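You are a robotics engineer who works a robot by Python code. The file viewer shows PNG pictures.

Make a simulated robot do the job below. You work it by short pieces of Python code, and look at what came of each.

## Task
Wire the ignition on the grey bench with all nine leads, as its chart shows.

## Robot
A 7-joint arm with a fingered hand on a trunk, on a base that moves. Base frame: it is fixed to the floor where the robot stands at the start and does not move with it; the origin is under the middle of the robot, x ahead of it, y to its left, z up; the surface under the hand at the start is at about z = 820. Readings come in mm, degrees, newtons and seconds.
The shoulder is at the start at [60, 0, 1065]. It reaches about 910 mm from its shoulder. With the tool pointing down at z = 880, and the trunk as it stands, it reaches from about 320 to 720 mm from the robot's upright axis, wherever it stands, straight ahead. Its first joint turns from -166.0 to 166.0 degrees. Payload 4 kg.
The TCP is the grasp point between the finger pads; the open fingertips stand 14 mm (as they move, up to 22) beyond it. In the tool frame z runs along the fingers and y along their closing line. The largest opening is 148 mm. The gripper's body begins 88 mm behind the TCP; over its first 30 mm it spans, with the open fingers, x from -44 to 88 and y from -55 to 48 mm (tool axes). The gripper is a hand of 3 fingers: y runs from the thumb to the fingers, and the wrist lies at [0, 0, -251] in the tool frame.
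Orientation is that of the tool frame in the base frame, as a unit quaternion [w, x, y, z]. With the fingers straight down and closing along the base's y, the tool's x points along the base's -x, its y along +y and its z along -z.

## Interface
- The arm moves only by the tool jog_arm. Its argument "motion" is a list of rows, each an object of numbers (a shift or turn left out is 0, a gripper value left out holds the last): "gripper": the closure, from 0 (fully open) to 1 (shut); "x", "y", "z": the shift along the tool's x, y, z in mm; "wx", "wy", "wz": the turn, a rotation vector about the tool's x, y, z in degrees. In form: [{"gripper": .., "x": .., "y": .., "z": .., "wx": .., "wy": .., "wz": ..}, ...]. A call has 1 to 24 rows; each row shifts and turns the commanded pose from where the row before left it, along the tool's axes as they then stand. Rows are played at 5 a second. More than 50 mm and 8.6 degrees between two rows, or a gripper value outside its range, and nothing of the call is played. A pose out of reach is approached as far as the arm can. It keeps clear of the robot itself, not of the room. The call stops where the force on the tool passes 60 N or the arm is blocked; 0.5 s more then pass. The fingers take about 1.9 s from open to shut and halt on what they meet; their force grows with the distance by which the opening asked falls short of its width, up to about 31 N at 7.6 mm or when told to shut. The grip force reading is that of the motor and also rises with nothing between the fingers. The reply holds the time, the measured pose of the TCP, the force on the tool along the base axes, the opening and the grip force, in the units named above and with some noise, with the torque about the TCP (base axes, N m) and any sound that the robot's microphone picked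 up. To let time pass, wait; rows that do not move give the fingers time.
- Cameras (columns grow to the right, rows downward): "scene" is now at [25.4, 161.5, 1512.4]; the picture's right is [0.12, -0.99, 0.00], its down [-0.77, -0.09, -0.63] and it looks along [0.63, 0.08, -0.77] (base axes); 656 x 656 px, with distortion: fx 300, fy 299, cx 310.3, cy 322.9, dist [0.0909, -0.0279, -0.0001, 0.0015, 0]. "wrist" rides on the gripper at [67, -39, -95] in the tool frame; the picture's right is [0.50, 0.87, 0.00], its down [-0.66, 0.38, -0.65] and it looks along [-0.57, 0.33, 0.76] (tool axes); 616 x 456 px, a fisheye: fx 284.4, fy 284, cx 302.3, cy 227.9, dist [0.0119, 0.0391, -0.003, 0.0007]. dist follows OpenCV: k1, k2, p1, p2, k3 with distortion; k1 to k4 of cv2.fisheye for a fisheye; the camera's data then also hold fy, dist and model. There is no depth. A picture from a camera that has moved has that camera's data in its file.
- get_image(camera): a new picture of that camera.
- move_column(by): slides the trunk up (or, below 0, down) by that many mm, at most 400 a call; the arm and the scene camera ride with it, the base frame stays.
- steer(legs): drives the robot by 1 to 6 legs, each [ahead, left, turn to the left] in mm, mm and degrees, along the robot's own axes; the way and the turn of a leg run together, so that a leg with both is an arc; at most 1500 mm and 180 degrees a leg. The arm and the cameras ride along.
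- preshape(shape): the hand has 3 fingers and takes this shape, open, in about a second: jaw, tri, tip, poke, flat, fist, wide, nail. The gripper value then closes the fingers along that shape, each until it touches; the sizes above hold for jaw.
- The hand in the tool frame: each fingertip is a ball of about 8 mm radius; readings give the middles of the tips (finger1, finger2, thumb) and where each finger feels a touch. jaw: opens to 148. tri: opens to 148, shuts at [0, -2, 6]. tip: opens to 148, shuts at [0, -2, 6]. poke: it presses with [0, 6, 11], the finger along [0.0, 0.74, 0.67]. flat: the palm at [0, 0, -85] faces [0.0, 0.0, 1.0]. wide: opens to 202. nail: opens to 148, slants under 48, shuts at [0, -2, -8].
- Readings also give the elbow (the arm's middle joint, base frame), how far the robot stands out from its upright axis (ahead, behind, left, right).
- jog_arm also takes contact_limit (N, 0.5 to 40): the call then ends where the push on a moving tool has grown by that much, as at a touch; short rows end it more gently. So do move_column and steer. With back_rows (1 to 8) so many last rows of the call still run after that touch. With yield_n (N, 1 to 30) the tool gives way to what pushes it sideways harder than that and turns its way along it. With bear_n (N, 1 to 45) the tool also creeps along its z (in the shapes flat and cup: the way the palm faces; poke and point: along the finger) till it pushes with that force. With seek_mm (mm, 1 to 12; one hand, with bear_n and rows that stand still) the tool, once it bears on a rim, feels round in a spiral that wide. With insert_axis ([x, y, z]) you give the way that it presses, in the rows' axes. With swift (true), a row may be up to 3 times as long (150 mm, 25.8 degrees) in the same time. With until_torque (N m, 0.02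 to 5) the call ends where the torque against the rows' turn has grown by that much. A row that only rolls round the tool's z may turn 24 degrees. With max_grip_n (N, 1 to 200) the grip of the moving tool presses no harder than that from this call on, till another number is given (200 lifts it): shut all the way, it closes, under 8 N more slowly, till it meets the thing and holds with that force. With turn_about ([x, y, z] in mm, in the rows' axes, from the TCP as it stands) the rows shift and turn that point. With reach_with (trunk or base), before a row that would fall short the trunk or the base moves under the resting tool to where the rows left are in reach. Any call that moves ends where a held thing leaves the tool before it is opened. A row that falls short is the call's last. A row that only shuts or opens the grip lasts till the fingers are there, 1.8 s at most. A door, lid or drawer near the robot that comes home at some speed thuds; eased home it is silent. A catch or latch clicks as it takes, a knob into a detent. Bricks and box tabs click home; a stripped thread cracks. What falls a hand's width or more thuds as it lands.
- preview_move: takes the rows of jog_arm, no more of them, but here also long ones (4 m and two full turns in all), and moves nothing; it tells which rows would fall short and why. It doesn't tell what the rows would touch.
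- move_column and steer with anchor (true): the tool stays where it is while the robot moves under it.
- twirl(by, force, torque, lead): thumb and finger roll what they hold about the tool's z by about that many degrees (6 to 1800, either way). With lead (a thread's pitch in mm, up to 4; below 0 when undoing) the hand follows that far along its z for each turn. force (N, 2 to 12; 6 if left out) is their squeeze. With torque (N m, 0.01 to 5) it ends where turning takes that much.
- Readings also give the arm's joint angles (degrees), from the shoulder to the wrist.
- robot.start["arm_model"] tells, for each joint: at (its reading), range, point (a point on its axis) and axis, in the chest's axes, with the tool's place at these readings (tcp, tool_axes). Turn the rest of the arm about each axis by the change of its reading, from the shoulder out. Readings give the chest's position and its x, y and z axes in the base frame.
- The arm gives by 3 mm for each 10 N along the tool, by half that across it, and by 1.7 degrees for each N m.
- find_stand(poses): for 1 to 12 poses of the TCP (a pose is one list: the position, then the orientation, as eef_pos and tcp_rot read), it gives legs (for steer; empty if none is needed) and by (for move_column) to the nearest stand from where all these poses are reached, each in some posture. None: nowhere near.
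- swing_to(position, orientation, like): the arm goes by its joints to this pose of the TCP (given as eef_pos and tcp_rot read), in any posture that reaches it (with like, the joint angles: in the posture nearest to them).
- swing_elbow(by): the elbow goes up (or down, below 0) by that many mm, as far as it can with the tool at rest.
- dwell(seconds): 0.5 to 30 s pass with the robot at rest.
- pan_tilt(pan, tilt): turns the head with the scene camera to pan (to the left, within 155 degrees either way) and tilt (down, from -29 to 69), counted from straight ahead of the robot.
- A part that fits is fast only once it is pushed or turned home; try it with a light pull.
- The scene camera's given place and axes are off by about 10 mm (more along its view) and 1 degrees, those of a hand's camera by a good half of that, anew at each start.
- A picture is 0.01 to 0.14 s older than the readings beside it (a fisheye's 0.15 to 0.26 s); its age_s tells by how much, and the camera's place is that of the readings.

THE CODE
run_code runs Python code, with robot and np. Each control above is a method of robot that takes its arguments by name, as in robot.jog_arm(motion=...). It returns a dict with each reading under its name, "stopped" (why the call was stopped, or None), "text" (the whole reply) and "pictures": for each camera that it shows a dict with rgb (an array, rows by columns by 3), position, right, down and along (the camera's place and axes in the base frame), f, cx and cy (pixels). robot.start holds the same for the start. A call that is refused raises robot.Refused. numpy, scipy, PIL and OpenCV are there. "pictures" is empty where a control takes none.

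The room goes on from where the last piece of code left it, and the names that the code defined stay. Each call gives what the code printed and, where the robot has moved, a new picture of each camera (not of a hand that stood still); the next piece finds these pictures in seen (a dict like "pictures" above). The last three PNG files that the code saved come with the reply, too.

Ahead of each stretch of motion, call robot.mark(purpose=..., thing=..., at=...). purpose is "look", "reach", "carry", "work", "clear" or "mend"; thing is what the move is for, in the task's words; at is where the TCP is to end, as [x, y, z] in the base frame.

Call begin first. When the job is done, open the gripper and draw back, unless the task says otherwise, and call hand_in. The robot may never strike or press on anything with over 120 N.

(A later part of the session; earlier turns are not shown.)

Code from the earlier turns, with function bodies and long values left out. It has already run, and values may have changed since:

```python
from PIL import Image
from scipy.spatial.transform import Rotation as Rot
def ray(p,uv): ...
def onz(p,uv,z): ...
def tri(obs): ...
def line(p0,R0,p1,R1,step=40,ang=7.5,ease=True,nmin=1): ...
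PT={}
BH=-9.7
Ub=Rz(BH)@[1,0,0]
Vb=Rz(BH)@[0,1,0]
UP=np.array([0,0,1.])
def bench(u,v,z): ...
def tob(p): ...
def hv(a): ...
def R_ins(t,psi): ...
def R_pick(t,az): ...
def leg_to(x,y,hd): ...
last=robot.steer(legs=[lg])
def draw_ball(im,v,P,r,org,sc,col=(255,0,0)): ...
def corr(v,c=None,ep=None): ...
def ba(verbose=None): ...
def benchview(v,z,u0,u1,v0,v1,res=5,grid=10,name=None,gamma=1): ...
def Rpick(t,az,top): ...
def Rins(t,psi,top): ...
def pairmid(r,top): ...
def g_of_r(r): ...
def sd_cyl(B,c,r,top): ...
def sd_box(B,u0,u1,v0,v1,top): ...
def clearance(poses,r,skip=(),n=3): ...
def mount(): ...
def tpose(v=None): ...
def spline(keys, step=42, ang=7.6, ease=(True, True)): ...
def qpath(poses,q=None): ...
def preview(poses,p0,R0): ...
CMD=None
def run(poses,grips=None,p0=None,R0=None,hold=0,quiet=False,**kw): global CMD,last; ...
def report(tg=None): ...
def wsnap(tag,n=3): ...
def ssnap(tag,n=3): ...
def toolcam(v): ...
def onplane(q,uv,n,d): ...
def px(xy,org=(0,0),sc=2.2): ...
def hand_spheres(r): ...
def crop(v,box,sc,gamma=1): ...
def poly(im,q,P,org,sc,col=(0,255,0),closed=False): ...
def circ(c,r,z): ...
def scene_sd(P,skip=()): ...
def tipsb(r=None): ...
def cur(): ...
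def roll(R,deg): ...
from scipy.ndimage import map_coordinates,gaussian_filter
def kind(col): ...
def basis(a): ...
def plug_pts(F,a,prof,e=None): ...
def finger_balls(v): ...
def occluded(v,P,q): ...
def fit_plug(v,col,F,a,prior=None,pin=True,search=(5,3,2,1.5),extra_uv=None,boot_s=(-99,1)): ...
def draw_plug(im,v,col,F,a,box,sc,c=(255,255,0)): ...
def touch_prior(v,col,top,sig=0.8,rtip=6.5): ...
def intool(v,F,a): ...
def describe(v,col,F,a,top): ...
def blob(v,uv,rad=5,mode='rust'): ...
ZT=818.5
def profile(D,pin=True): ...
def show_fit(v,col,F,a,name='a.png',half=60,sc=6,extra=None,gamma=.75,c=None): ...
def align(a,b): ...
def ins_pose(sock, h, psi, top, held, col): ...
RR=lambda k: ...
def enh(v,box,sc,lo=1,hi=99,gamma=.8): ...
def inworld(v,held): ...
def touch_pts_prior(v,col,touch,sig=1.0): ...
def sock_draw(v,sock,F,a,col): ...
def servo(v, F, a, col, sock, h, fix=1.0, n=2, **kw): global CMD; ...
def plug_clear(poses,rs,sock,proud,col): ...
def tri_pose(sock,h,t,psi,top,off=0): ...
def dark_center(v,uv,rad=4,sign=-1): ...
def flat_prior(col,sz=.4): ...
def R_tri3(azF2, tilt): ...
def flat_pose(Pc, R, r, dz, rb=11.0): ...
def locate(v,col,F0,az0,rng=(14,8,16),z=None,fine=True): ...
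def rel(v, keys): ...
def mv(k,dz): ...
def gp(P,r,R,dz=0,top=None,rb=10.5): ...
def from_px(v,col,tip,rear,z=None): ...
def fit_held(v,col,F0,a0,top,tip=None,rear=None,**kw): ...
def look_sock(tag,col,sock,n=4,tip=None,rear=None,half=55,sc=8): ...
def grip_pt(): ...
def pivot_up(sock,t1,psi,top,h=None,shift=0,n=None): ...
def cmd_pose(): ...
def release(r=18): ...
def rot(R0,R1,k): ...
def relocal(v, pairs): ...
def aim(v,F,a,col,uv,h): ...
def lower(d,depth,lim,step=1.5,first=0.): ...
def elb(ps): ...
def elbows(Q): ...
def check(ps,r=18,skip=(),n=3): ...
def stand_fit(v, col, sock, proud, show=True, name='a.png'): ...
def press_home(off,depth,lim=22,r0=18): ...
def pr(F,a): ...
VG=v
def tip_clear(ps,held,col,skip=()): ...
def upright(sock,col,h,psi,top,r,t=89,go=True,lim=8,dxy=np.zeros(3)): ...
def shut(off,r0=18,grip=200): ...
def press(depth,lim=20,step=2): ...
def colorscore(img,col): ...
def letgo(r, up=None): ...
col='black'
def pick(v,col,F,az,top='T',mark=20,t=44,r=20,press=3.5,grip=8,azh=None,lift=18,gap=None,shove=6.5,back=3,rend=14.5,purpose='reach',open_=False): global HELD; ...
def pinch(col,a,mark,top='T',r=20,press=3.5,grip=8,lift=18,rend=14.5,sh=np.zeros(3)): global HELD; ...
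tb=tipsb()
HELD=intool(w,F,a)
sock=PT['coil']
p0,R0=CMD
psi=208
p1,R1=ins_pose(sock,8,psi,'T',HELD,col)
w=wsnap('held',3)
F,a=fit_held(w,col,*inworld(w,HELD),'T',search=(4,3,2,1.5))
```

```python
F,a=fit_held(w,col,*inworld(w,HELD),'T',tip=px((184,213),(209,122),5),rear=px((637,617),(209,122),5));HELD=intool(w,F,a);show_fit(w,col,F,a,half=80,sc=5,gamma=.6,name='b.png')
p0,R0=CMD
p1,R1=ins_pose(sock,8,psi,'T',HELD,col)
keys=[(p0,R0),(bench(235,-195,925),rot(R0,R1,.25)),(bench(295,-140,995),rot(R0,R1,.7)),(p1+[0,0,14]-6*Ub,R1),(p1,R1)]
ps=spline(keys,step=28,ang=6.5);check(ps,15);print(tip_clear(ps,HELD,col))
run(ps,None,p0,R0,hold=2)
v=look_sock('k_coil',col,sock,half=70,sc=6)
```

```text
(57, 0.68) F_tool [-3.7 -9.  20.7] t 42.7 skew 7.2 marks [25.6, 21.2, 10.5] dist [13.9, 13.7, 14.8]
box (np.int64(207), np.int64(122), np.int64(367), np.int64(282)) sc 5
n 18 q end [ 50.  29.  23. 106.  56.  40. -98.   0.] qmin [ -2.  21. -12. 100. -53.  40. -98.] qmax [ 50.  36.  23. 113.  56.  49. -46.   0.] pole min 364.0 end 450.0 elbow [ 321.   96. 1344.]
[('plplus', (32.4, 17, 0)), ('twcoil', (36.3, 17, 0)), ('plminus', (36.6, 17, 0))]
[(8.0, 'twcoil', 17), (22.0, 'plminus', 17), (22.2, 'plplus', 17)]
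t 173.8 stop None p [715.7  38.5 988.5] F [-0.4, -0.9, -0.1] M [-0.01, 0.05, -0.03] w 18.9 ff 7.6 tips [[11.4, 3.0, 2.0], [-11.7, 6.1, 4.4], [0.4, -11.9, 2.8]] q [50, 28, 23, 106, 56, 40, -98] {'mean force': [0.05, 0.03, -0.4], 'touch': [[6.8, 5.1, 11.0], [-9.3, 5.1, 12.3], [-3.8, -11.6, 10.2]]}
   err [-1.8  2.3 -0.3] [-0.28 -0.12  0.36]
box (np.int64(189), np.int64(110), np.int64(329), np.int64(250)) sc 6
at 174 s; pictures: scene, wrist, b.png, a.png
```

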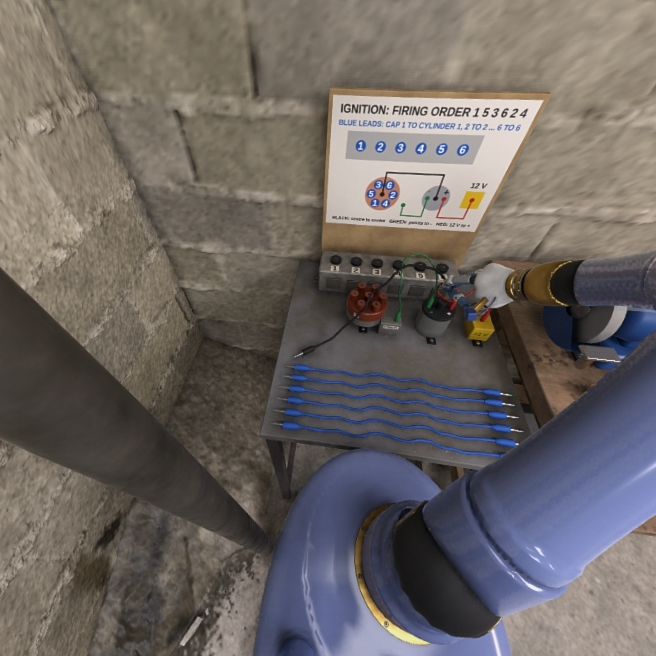

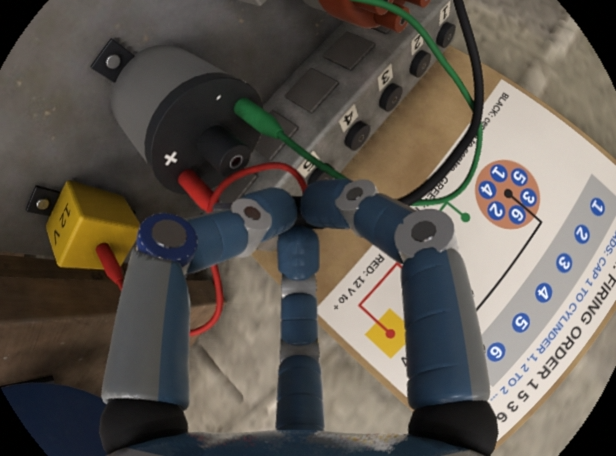

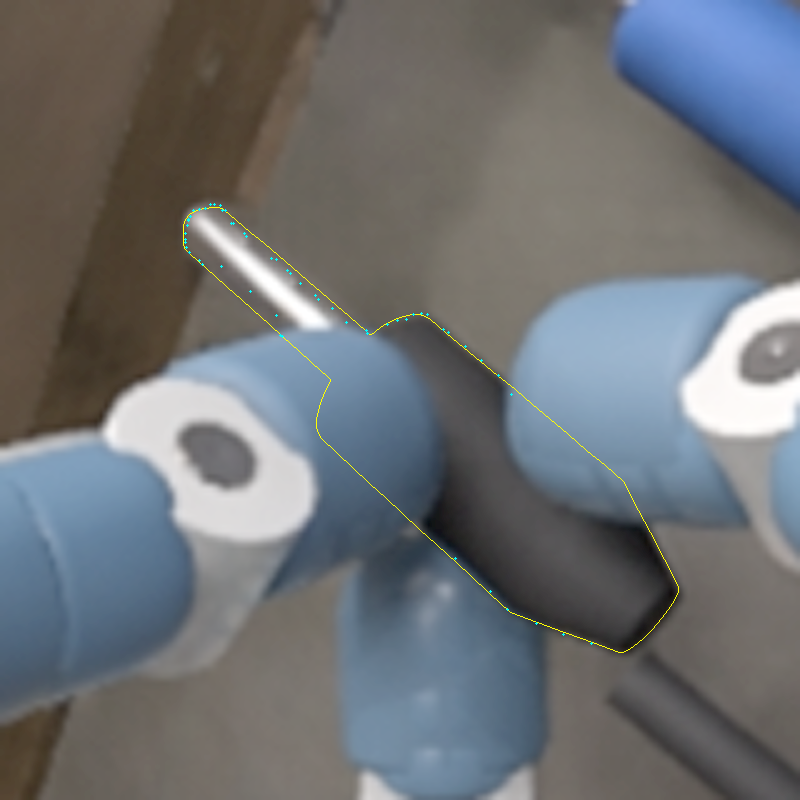

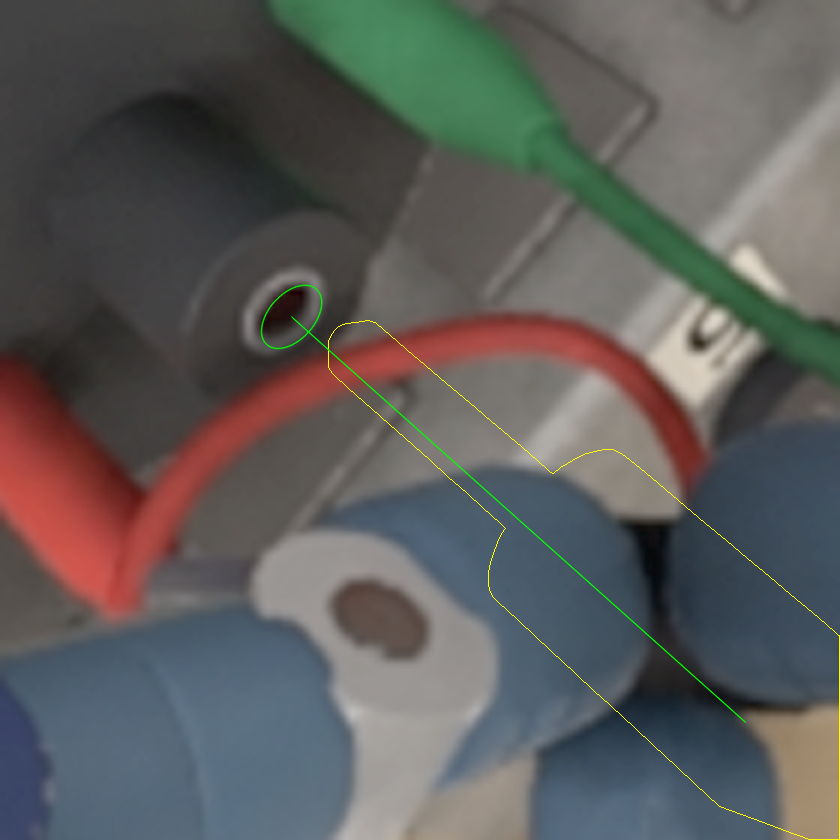

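```python
s=ssnap('s_k1')
Image.fromarray(crop(v,(180,130,480,260),4,.55)).save('a.png')
Image.fromarray(crop(s,(390,240,510,340),9,.6)).save('b.png')
print(last['text'])
```

```text
clock: 173.8
eef_pos: [715.1, 38.5, 987.7]
tcp_rot: [0.189, 0.552, 0.728, 0.359]
force: [-0.4, -0.9, -0.1]
mean force: [0.05, 0.03, -0.4]
moment: [-0.01, 0.05, -0.03]
gripper_width: 18.9
finger_force: 7.6
shape: jaw
fingertips: [[11.4, 3.0, 2.0], [-11.7, 6.1, 4.4], [0.4, -11.9, 2.8]]
touch: [[6.8, 5.1, 11.0], [-9.3, 5.1, 12.3], [-3.8, -11.6, 10.2]]
joint angles: [49.8, 28.3, 23.2, 106.0, 55.6, 39.8, -98.4]
elbow: [319.9, 99.6, 1347.9]
joints allow a turn about the tool's z of: [280.0, -170.0]
trunk travel left (down, up): [-499.0, 91.0]
robot x, y, heading: [156.2, 264.4, -9.8]
stands out: [623.0, 340.0, 336.0, 316.0]
chest position: [152.8, 263.0, 1064.7]
chest axes: [[0.9855, -0.1696, -0.0001], [0.1696, 0.9855, 0.0], [0.0001, 0.0, 1.0]]
head pan, tilt: [6.9, 50.7]
at 174 s; pictures: a.png, b.png
```

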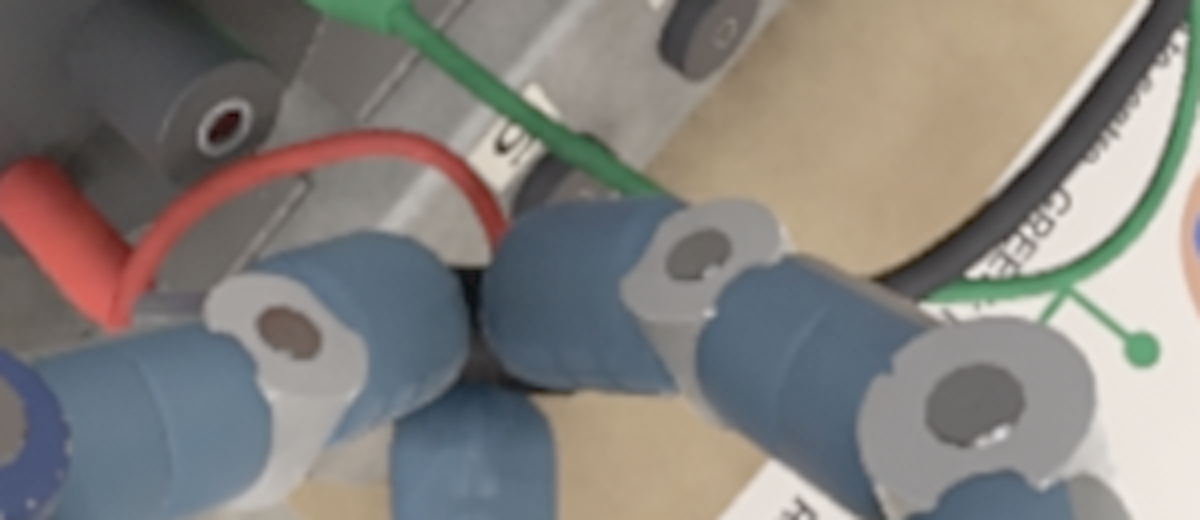

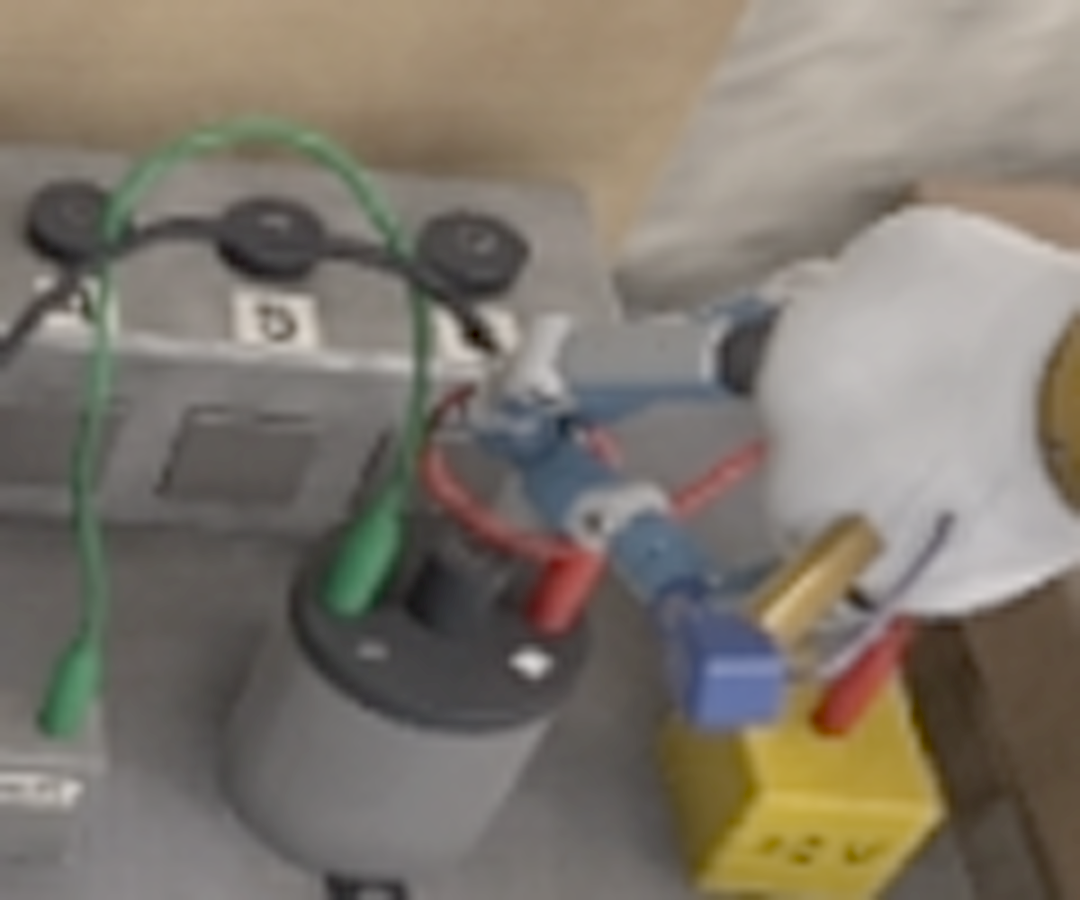

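```python
at=np.array([-.54,-.84,0]);at/=np.linalg.norm(at);Ft=np.array([.84,-.54,0])*-3.8+13*at+[0,0,15.3]
F,a=inworld(v,(Ft,at));print(tob(F),tob(F+30*a),tob(F-36*a),a,np.degrees(np.arctan2(a[1],a[0]))-BH)
show_fit(v,col,F,a,half=110,sc=4,gamma=.55)
HELD=(Ft,at)
# upright pose with the plug flat, pointing to az
def flatR(az,at):
    aw=hv(BH+az);zt=np.array([0,0,1.]);A=np.array([at,np.cross(zt,at),zt]).T;B=np.array([aw,np.cross(-UP,aw),-UP]).T;return B@A.T
R1=flatR(-92,at);p1=bench(250,-232,ZT+8+3)-R1@Ft
p0,R0=CMD
keys=[(p0,R0),(p0+[0,0,18]-12*Ub,rot(R0,R1,.2)),(bench(285,-150,985),rot(R0,R1,.6)),(p1+[0,0,60]+15*Vb,R1),(p1,R1)]
ps=spline(keys,step=30,ang=6);check(ps,13);print(tip_clear(ps,HELD,col));print(np.degrees(Rot.from_matrix(R0.T@R1).magnitude()))
Image.fromarray(benchview(s,ZT+6,0,330,-300,300,res=1.8,grid=20,gamma=.7)).save('b.png')
```

```text
[ 353.02 -120.34  970.48] [ 344.57 -140.66  950.1 ] [363.17 -95.95 994.94] [-0.39 -0.62 -0.68] -112.58998158166847
box (np.int64(173), np.int64(103), np.int64(393), np.int64(323)) sc 4
n 13 q end [ 30.  39.   3.  97.  -3.  44. -81.   0.] qmin [ 29.  24.   3.  97.  -3.  41. -94.] qmax [ 48.  39.  21. 104.  51.  54. -80.   0.] pole min 414.0 end 458.0 elbow [ 398.  100. 1303.]
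[('table', (12.3, 12, 0)), ('v12b', (25.9, 12, 20)), ('plplus', (40.4, 0, 0))]
[(11.0, 'table', 12), (18.9, 'plplus', 0), (35.0, 'twcoil', 0)]
56.13756121544953
at 174 s; pictures: a.png, b.png
```

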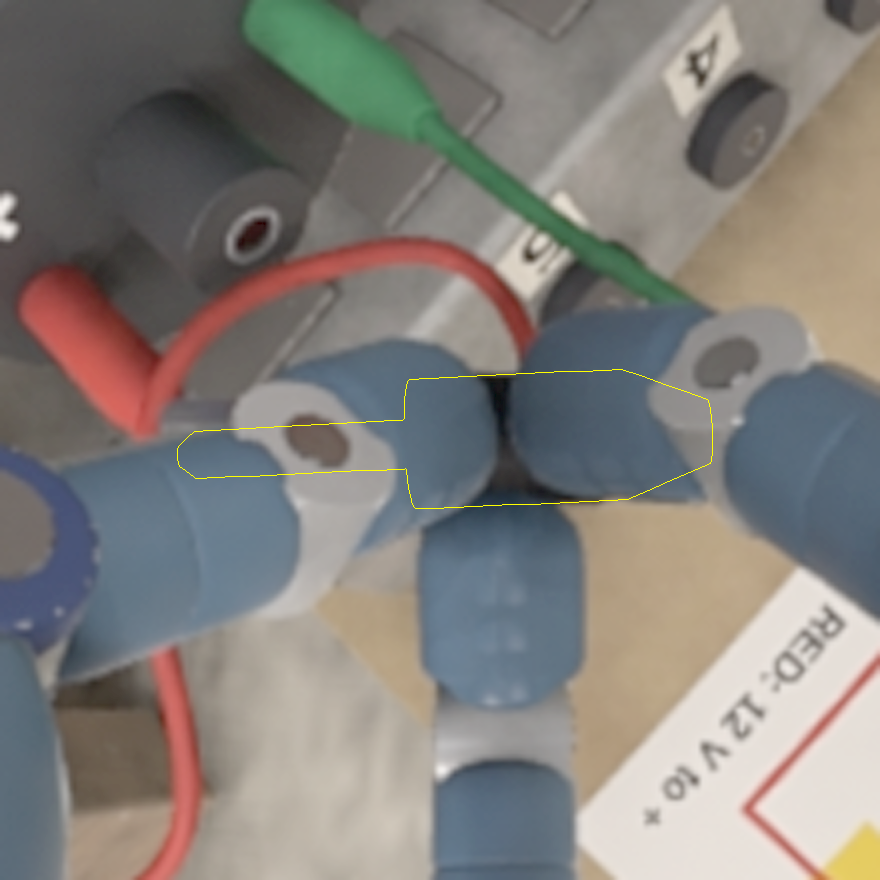

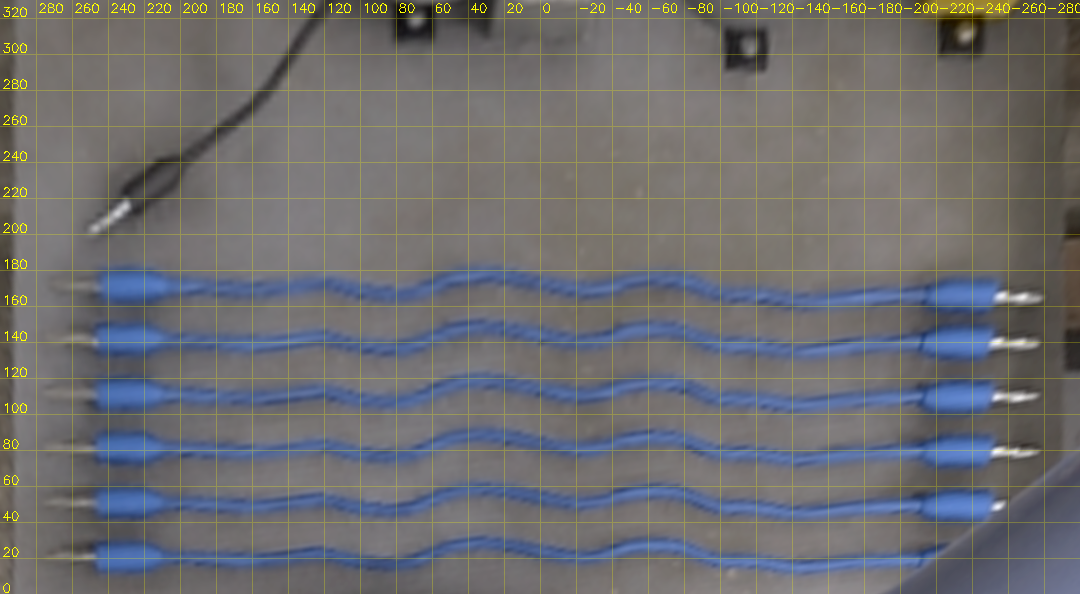

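```python
keys=[(p0,R0),(p0-28*a+[0,0,6],R0),(p0-28*a+[0,0,18]-35*Ub,rot(R0,R1,.25)),(bench(270,-150,975),rot(R0,R1,.7)),(p1+[0,0,55]+18*Vb,R1),(p1+[0,0,8],R1)]
ps=spline(keys,step=30,ang=7);check(ps,13);print(tip_clear(ps,HELD,col))
robot.mark(purpose='mend',thing='black lead, laid back on the bench',at=list(p1))
run(ps,None,p0,R0,hold=1)
v=wsnap('k_dn',3)
```

```text
n 13 q end [ 31.  38.   4.  97.  -4.  45. -80.   0.] qmin [ 30.  20.   4.  97.  -4.  40. -95.] qmax [ 48.  38.  23. 105.  55.  54. -79.   0.] pole min 399.0 end 457.0 elbow [ 394.  100. 1306.]
[('table', (20.3, 12, 0)), ('v12b', (30.7, 12, 20)), ('plminus', (41.3, 0, 0))]
[(19.0, 'table', 12), (21.2, 'plplus', 0), (32.7, 'twcoil', 0)]
t 174.8 stop stopped in row 3: the held thing left the tool; the commanded pose is now the measured one p [ 723.5   49.7 1008.2] F [-0.5, 0.2, 0.0] M [-0.01, -0.02, -0.02] w 14.4 ff 7.9 tips [[8.0, 4.1, 1.3], [-5.7, 3.2, 1.6], [-1.0, -9.8, 3.1]] q [47, 26, 22, 104, 52, 41, -92] {'stopped in row 3': 'the held thing left the tool; the commanded pose is now the measured one'}
   err [121.8  96.4 155.4] [ 30.17 -35.81 -27.93]
at 175 s; pictures: scene, wrist
```

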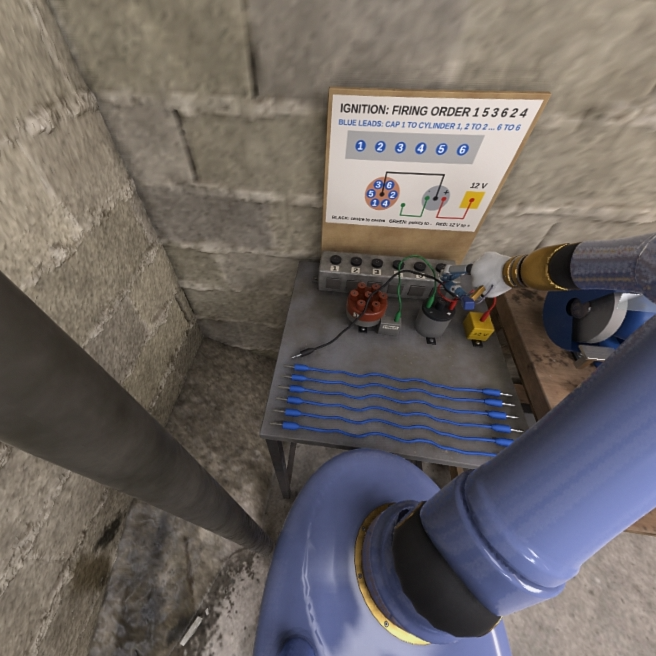

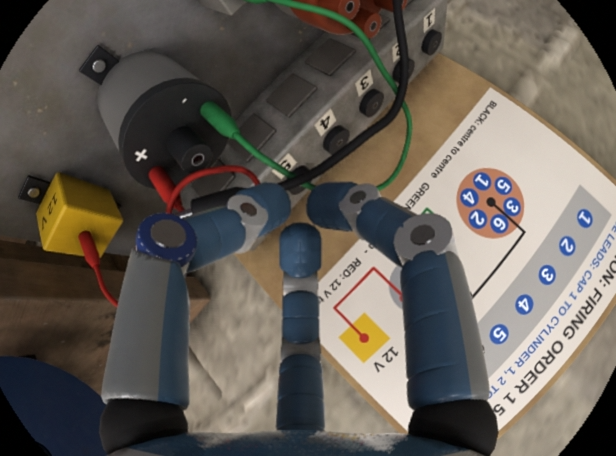

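```python
last=robot.dwell(seconds=0.7)
v=wsnap('k_dn',4);s=ssnap('s_k2',4)
Image.fromarray(crop(v,(130,110,350,270),5,.55)).save('a.png')
Image.fromarray(crop(s,(340,240,510,350),6,.6)).save('b.png')
```

```text
at 176 s; pictures: scene, wrist, a.png, b.png
```

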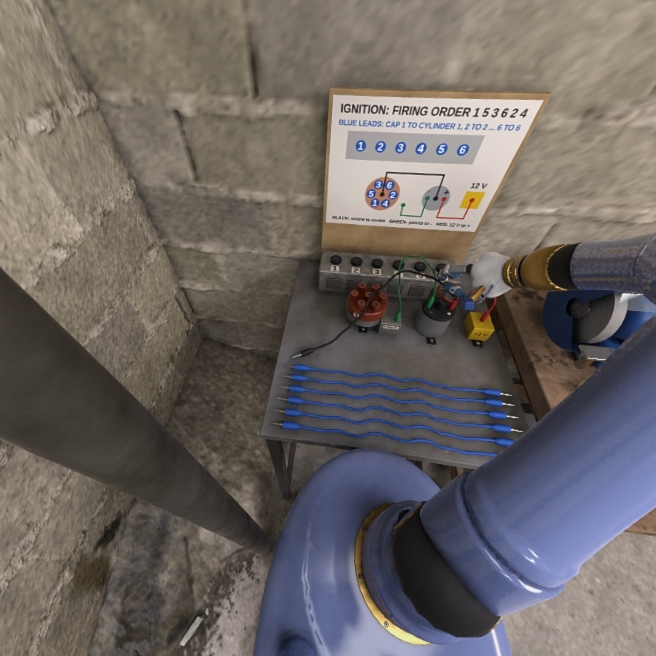

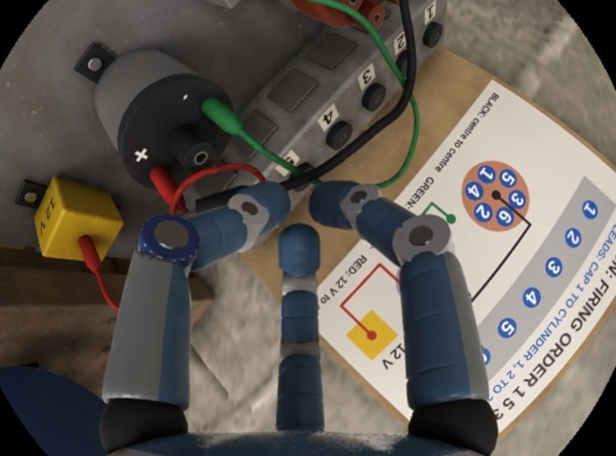

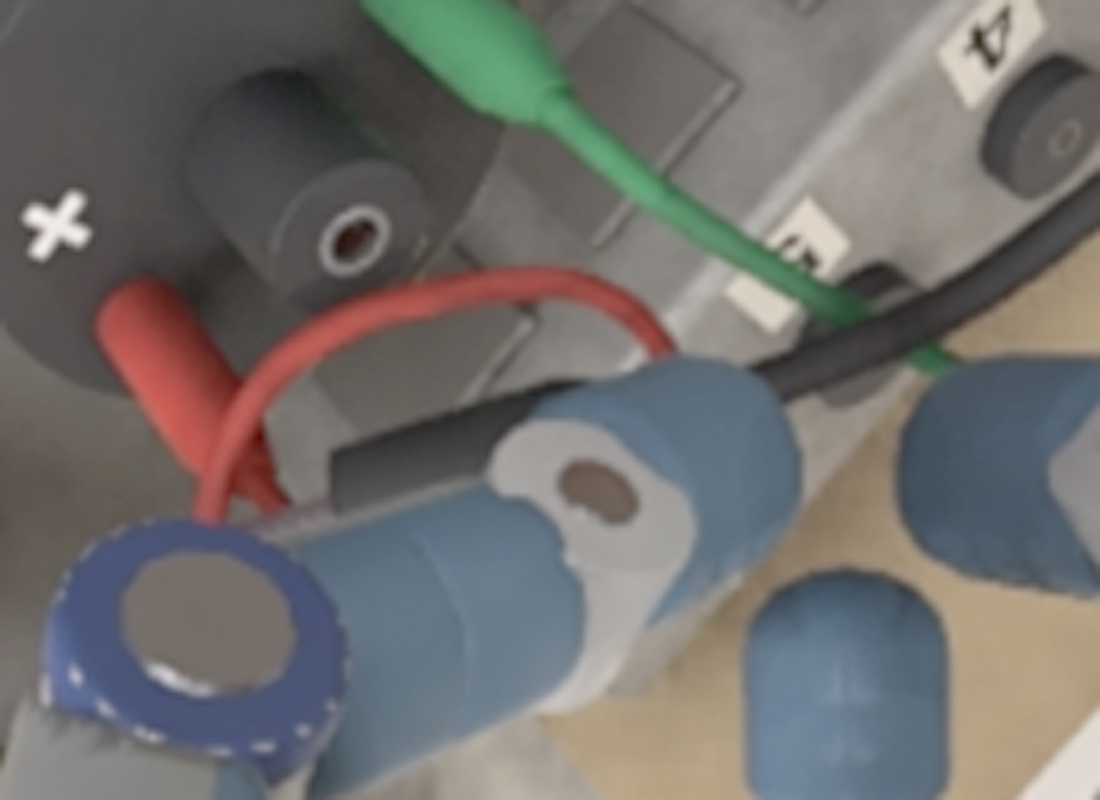

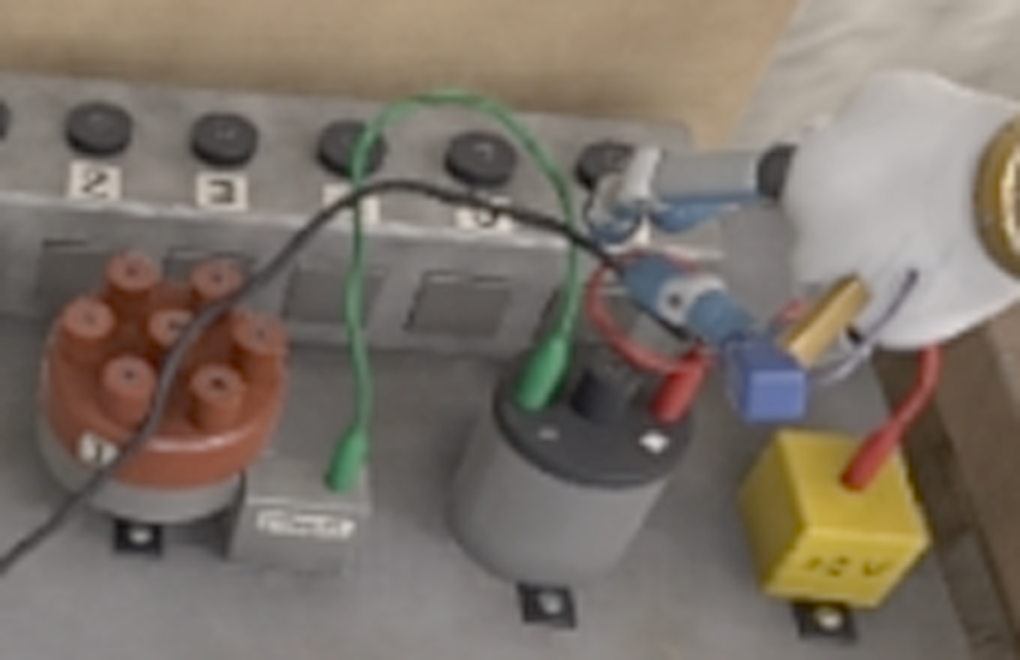

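```python
from scipy.interpolate import splprep,splev
def curve(pts,n=200):
    pts=np.array(pts,float);tck,u=splprep(pts.T,s=0,k=min(3,len(pts)-1));return np.array(splev(np.linspace(0,1,n),tck)).T
def tri_curve(v1,pts1,v2,pts2):
    q1,q2=corr(v1),corr(v2);C=curve(pts2);D2=np.array([ray(q2,c) for c in C]);out=[]
    for p in pts1:
        d1=ray(q1,p);n=np.cross(d1,D2);dist=np.abs(n@(q2['position']-q1['position']))/np.linalg.norm(n,axis=1);j=dist.argmin()
        P=tri([(q1,np.array(p)),(q2,C[j])])[0];out.append(P);print(np.round(p,0),'->',tob(P).round(1),'miss',dist[j].round(1),'j',j)
    return np.array(out)
W=lambda p:px(p,(130,110),5);S=lambda p:px(p,(340,240),6)
sb=[S(p) for p in [(200,325),(262,277),(320,215),(395,186),(470,200),(540,222),(590,245),(622,270)]]
print('black');KB=tri_curve(v,[W(p) for p in [(765,385),(850,348),(930,310),(1020,255),(1095,200)]]+[(400,110),(409,80),(409,50),(404,10)],s,sb)
sg=[S(p) for p in [(555,340),(575,290),(574,220),(555,165),(510,118),(450,97),(395,112),(365,150),(355,220),(355,300),(362,400),(355,435)]]
print('green');KG=tri_curve(v,[W(p) for p in [(560,115),(650,190),(750,255),(830,295),(940,362)]]+[(385,182),(410,155),(417,120),(405,80),(378,42),(345,18)],s,sg)
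sr=[S(p) for p in [(690,362),(660,368),(625,352),(598,322),(593,290),(605,268),(640,255),(690,262)]]
print('red');KR=tri_curve(v,[W(p) for p in [(212,500),(235,425),(300,350),(400,305),(520,280),(610,297),(665,350)]],s,sr)
```

```text
black
[283. 187.] -> [399.2 -97.7 959.6] miss 0.1 j 178
[300. 179.] -> [391.3 -87.  969.8] miss 0.0 j 171
[316. 172.] -> [386.1 -77.5 977.3] miss 0.0 j 164
[334. 161.] -> [385.4 -65.8 981.8] miss 0.0 j 153
[349. 150.] -> [388.1 -54.3 983.1] miss 0.1 j 141
[400 110] -> [386.9 -14.7 991.8] miss 0.2 j 103
[409  80] -> [385.7   6.9 983.5] miss 0.3 j 79
[409  50] -> [376.9  21.9 973.6] miss 0.4 j 59
[404  10] -> [360.   37.2 960.3] miss 0.4 j 33
green
[242. 133.] -> [356.4 -88.3 939.9] miss 0.0 j 0
[260. 148.] -> [356.3 -88.5 957.2] miss 0.1 j 9
[280. 161.] -> [358.5 -87.  971. ] miss 0.2 j 17
[296. 169.] -> [361.2 -84.9 980. ] miss 0.0 j 23
[318. 182.] -> [372.4 -82.4 989.1] miss 0.0 j 33
[385 182] -> [ 348.5  -65.7 1023.4] miss 0.1 j 41
[410 155] -> [ 428.6  -20.2 1003.8] miss 0.0 j 97
[417 120] -> [411.6  -1.7 996. ] miss 0.1 j 114
[405  80] -> [382.3   3.3 982.9] miss 0.0 j 134
[378  42] -> [356.1   1.4 966.8] miss 0.2 j 154
[345  18] -> [341.2  -3.2 950.4] miss 0.3 j 169
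red
[172. 210.] -> [-9222.4  4540.4 10276.4] miss 0.0 j 51
[177. 195.] -> [ 391.7 -157.1  893.9] miss 0.2 j 16
[190. 180.] -> [ 367.1 -133.   920.1] miss 0.0 j 37
[210. 171.] -> [ 369.6 -119.7  927.1] miss 0.1 j 62
[234. 166.] -> [ 367.7 -106.5  941.9] miss 0.2 j 86
[252. 169.] -> [ 369.  -100.8  953. ] miss 0.1 j 103
[263. 180.] -> [ 375.6 -101.5  959.3] miss 0.2 j 120
at 176 s; pictures: none, as the robot has not moved
```

```python
at3=np.array([-.5,-.866,0])
def cabR(az,lean):
    R=flatR(az,at3);return Rot.from_rotvec(np.radians(lean)*hv(BH+az)).as_matrix()@R
Rc=cabR(-90,22);print('tool z (u,v,z)',[Rc[:,2]@Ub,Rc[:,2]@Vb,Rc[2,2]])
G=bench(384,-40,986)
def cab_pose(G,R,r,back): return G-R@(np.array([-.866,.5,0])*0.25*r+[0,0,back]),R
p0,R0=cmd_pose();p1,R1=cab_pose(G,Rc,26,42)
keys=[(p0,R0),(p0+[0,0,22]-12*Ub+8*Vb,rot(R0,R1,.35)),(p1,R1)]
ps=spline(keys,step=25,ang=7);check(ps,26);print(tob(p0),tob(p1),np.degrees(Rot.from_matrix(R0.T@R1).magnitude()))
def cab_clear(ps,r,K):
    S=hand_spheres(r);C=curve(K,80) if len(K)>3 else K
    return [round(float((np.linalg.norm((S[:,:3]@R.T+p)[:,None]-C,axis=2)-S[:,3:]).min()),0) for p,R in ps]
print(cab_clear(ps,26,KB),cab_clear(ps,26,KG[[0,1,2,3,4,6,7,8,9,10]]))
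```

```text
tool z (u,v,z) [np.float64(0.37460659341591207), np.float64(-2.6347853877451422e-17), np.float64(-0.9271838545667874)]
n 9 q end [ 14.  21.  10.  96.  -2.  42. -64.   0.] qmin [ 14.  19.  10.  96.  -2.  41. -90.] qmax [ 45.  24.  21. 104.  49.  42. -64.   0.] pole min 355.0 end 355.0 elbow [ 356.  196. 1366.]
[('plminus', (48.7, 0, 0)), ('plplus', (54.4, 0, 0)), ('twcoil', (55.0, 0, 0))]
[ 350.71 -102.48 1008.35] [ 362.24  -40.   1022.51] 49.52391189733983
[47.0, 56.0, 59.0, 57.0, 53.0, 48.0, 43.0, 35.0, 30.0] [29.0, 38.0, 43.0, 41.0, 37.0, 34.0, 32.0, 29.0, 28.0]
at 176 s; pictures: scene, wrist
```

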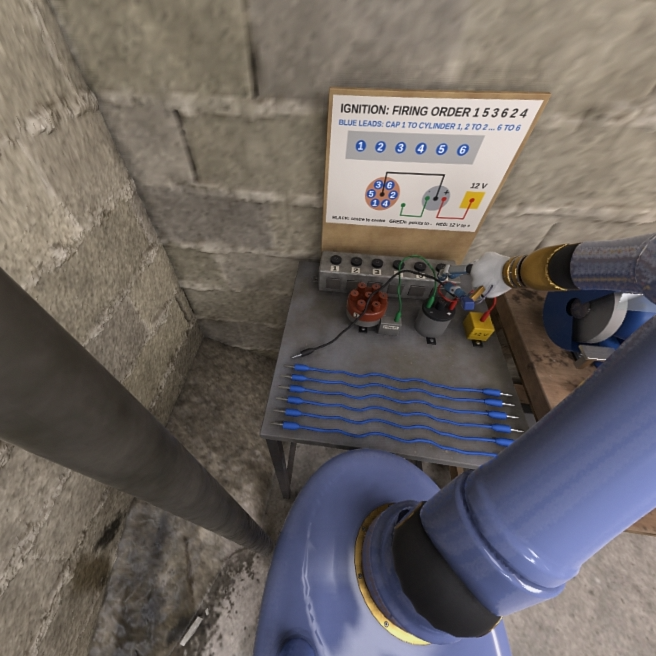

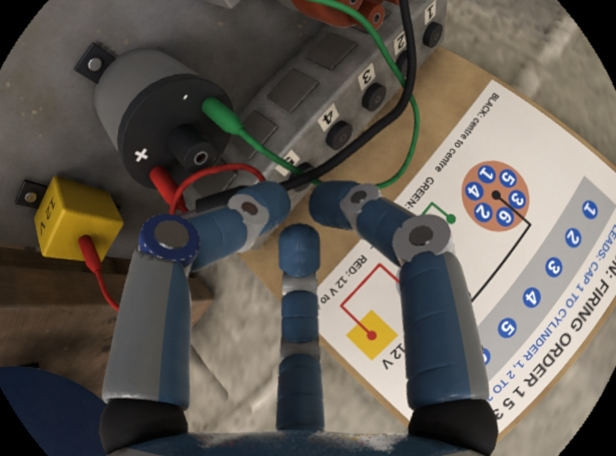

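```python
def width(v,uv,d,col='black',L=14):
    d=np.array(d,float);d/=np.linalg.norm(d);n=np.array([-d[1],d[0]]);ts=np.arange(-L,L+.01,.1);q=corr(v)
    cs=v['rgb'].astype(float);out=[]
    prof=np.mean([np.stack([map_coordinates(cs[...,c],(np.array(uv)+k*d+ts[:,None]*n)[:,::-1].T,order=3) for c in range(3)],1) for k in (-2,-1,0,1,2)],0)
    g=np.linalg.norm(np.gradient(gaussian_filter(prof,(3,0)),axis=0),axis=1);m=len(ts)//2
    i=g[:m-15].argmax();j=m+15+g[m+15:].argmax();r1,r2=ray(q,np.array(uv)+ts[i]*n),ray(q,np.array(uv)+ts[j]*n)
    return np.arccos(r1@r2/np.linalg.norm(r1)/np.linalg.norm(r2)),np.array(uv)+(ts[i]+ts[j])/2*n
qv=corr(VG)
for uv,d in (((385,168),(1,.45)),((420,108),(1,.35)),((440,53),(1,.3))):
    an,c=width(VG,uv,d,L=9);P=onz(qv,c,ZT+4);print('cal',(an*np.linalg.norm(P-qv['position'])).round(2))
q=corr(v);print('cam',tob(q['position']))
for uv,d in (((334,161),(1,-.6)),((365,136),(1,-.8)),((385,122),(1,-.7)),((408,88),(.2,-1)),((409,50),(0,-1))):
    an,c=width(v,uv,d,L=9);r=ray(q,c);r/=np.linalg.norm(r);print(uv,c.round(1),[tob(q['position']+r*D/an).round(0) for D in (5.6,6)])
```

```text
cal 5.97
cal 2.57
cal 3.64
cam [ 234.29  -91.11 1052.89]
(334, 161) [334.1 161.2] [array([373., -68., 988.]), array([383., -66., 984.])]
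(365, 136) [365.4 136.5] [array([378., -45., 990.]), array([388., -42., 986.])]
(385, 122) [384.5 121.2] [array([384., -28., 990.]), array([395., -23., 986.])]
(408, 88) [407.9  88. ] [array([372.,  -7., 993.]), array([382.,  -1., 988.])]
(409, 50) [408.5  50. ] [array([ 326.,  -19., 1002.]), array([332., -13., 998.])]
at 176 s; pictures: none, as the robot has not moved
```

```python
V1=v;S1=s
robot.mark(purpose='mend',thing='black lead, by its cable',at=list(cab_pose(G,Rc,26,0)[0]))
run(ps,[g_of_r(x) for x in np.linspace(16,26,len(ps))],p0,R0,hold=2,max_grip_n=15)
v=wsnap('k_pre',4);s=ssnap('s_k3',3)
im=crop(v,(100,60,520,330),3,.6);q=corr(v)
poly(im,q,curve(KB[:8],40),(100,60,520,330),3,(255,255,0))
Image.fromarray(im).save('a.png')
```

```text
t 177.9 stop None p [ 745.4  109.8 1022.7] F [0.0, -0.3, 0.5] M [0.01, -0.03, 0.01] w 35.6 ff 0.1 tips [[21.9, 13.1, 6.1], [-21.9, 12.8, 6.1], [0.1, -26.6, 6.3]] q [14, 21, 10, 96, -2, 41, -65] {'mean force': [0.55, -0.1, 0.05]}
   err [-0.4 -0.4  0.1] [-0.13 -0.24  0.43]
at 178 s; pictures: scene, wrist, a.png
```

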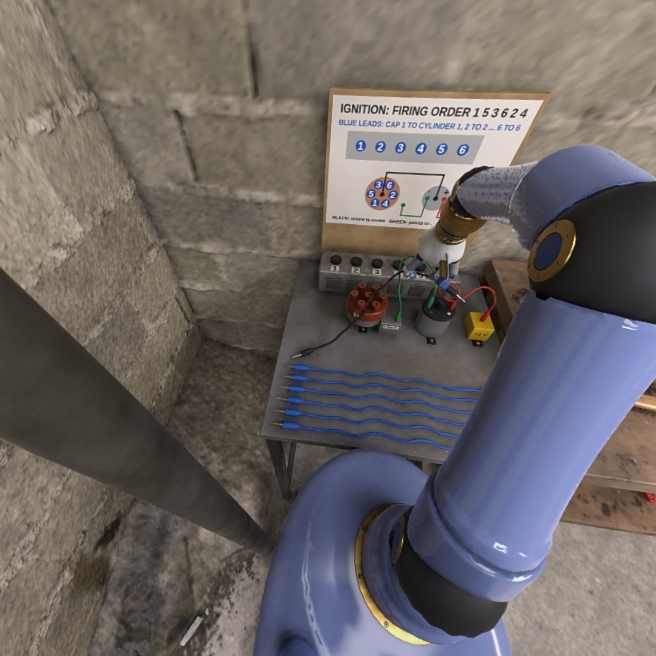

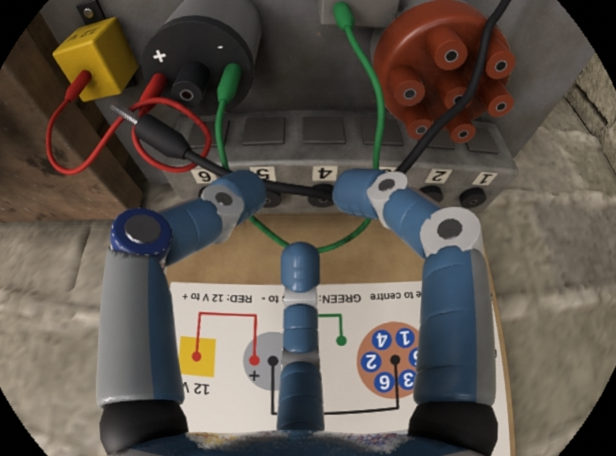

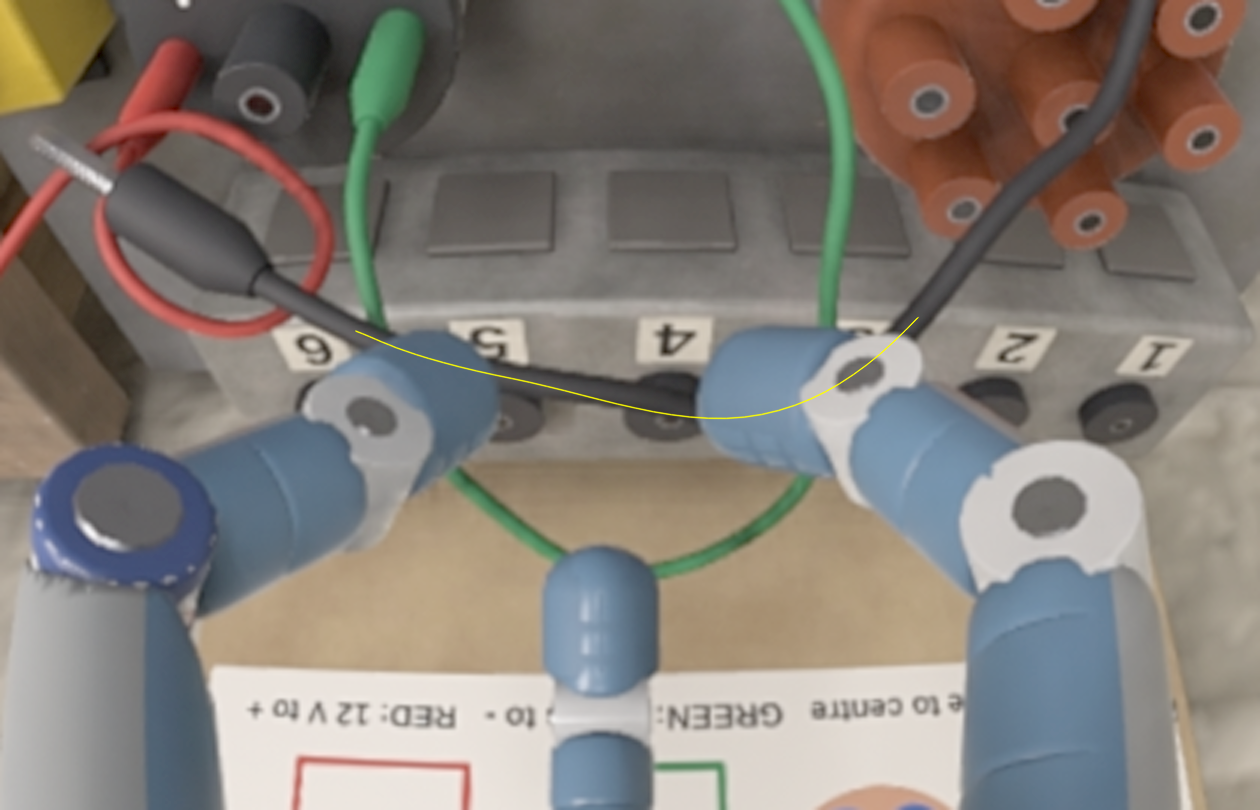

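```python
G=bench(383,-40,984.5)
p0,R0=CMD;p1,R1=cab_pose(G,Rc,16,-1)
ps=line(p0,R0,p1,R1,step=18,ang=7,ease=True)
run(ps,None,p0,R0,quiet=True)
run([CMD]*2,[g_of_r(15),1],max_grip_n=15,hold=1)
v=wsnap('k_cab',3)
p0,R0=CMD
if last.get('touch'):
    run([(p0+[0,0,8],R0),(p0+[0,0,25]-6*Ub,R0),(p0+[0,0,45]-16*Ub,R0),(p0+[0,0,55]-30*Ub,R0)],hold=1)
Image.fromarray(crop(v,(100,60,520,330),2,.6)).save('a.png')
```

```text
t 181.6 stop None p [762.9 106.8 980.5] F [-0.7, -1.6, 0.0] M [-0.03, 0.02, 0.02] w 0.2 ff 15.0 tips [[7.8, 4.1, 7.9], [-5.6, 3.0, 7.8], [0.0, -5.0, 7.9]] q [13, 26, 9, 95, -3, 37, -64] {'mean force': [-0.01, -0.03, -0.09]}
   err [-0.1 -0.4 -1.5] [ 0.16 -0.4   0.45]
at 182 s; pictures: scene, wrist, a.png
```

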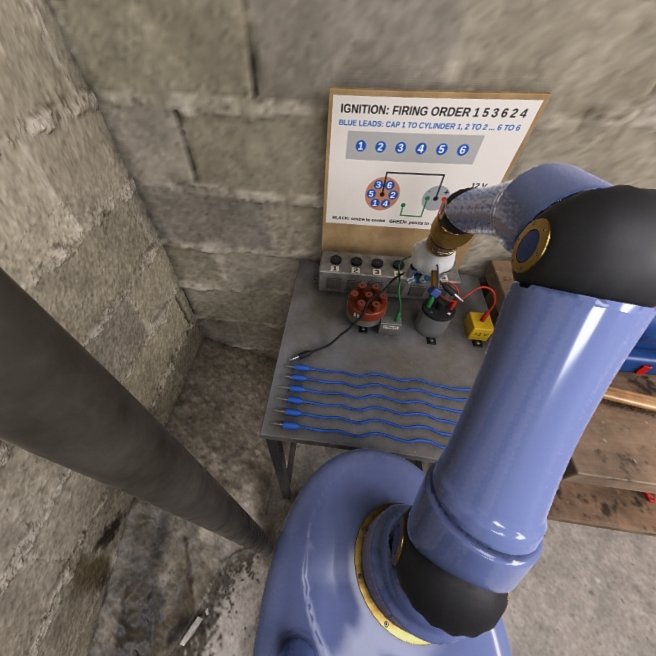

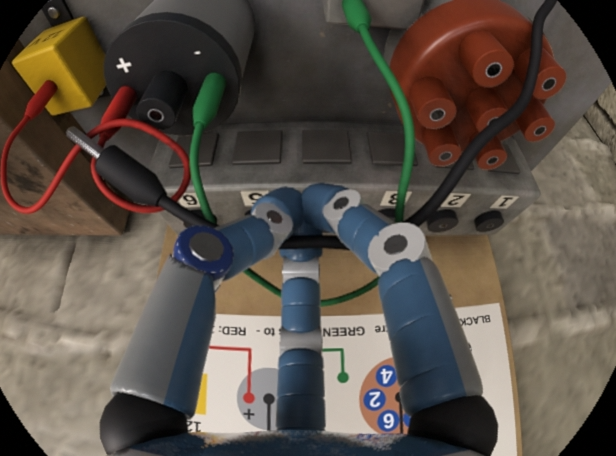

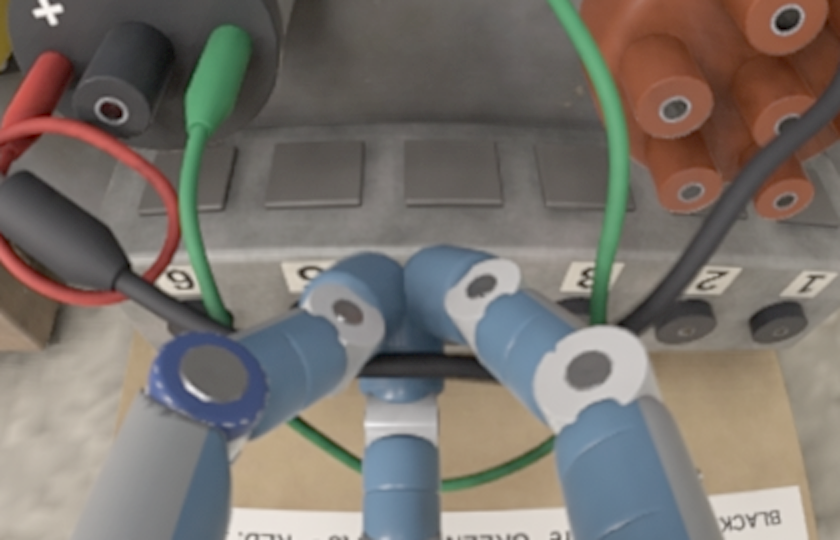

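```python
p0,R0=CMD
robot.mark(purpose='mend',thing='black lead, laid back on the bench',at=list(bench(245,-140,ZT+22)))
run([(p0+[0,0,8],R0),(p0+[0,0,24]-5*Ub,R0),(p0+[0,0,42]-14*Ub,R0),(p0+[0,0,58]-28*Ub,R0),(p0+[0,0,66]-42*Ub,R0)],hold=1)
v=wsnap('k_cab',3);s=ssnap('s',3);Image.fromarray(crop(s,(340,230,510,350),6,.6)).save('b.png')
```

```text
t 183.5 stop None p [ 719.7  114.5 1045.8] F [1.0, -1.8, 0.0] M [-0.03, -0.01, -0.01] w 0.2 ff 14.8 tips [[6.4, 3.9, 7.9], [-4.7, 2.7, 7.7], [0.5, -4.0, 7.0]] q [16, 15, 11, 99, 0, 43, -66] {}
   err [-1.9  0.2 -2.2] [ 0.01 -0.25  0.35]
at 184 s; pictures: scene, wrist, b.png
```

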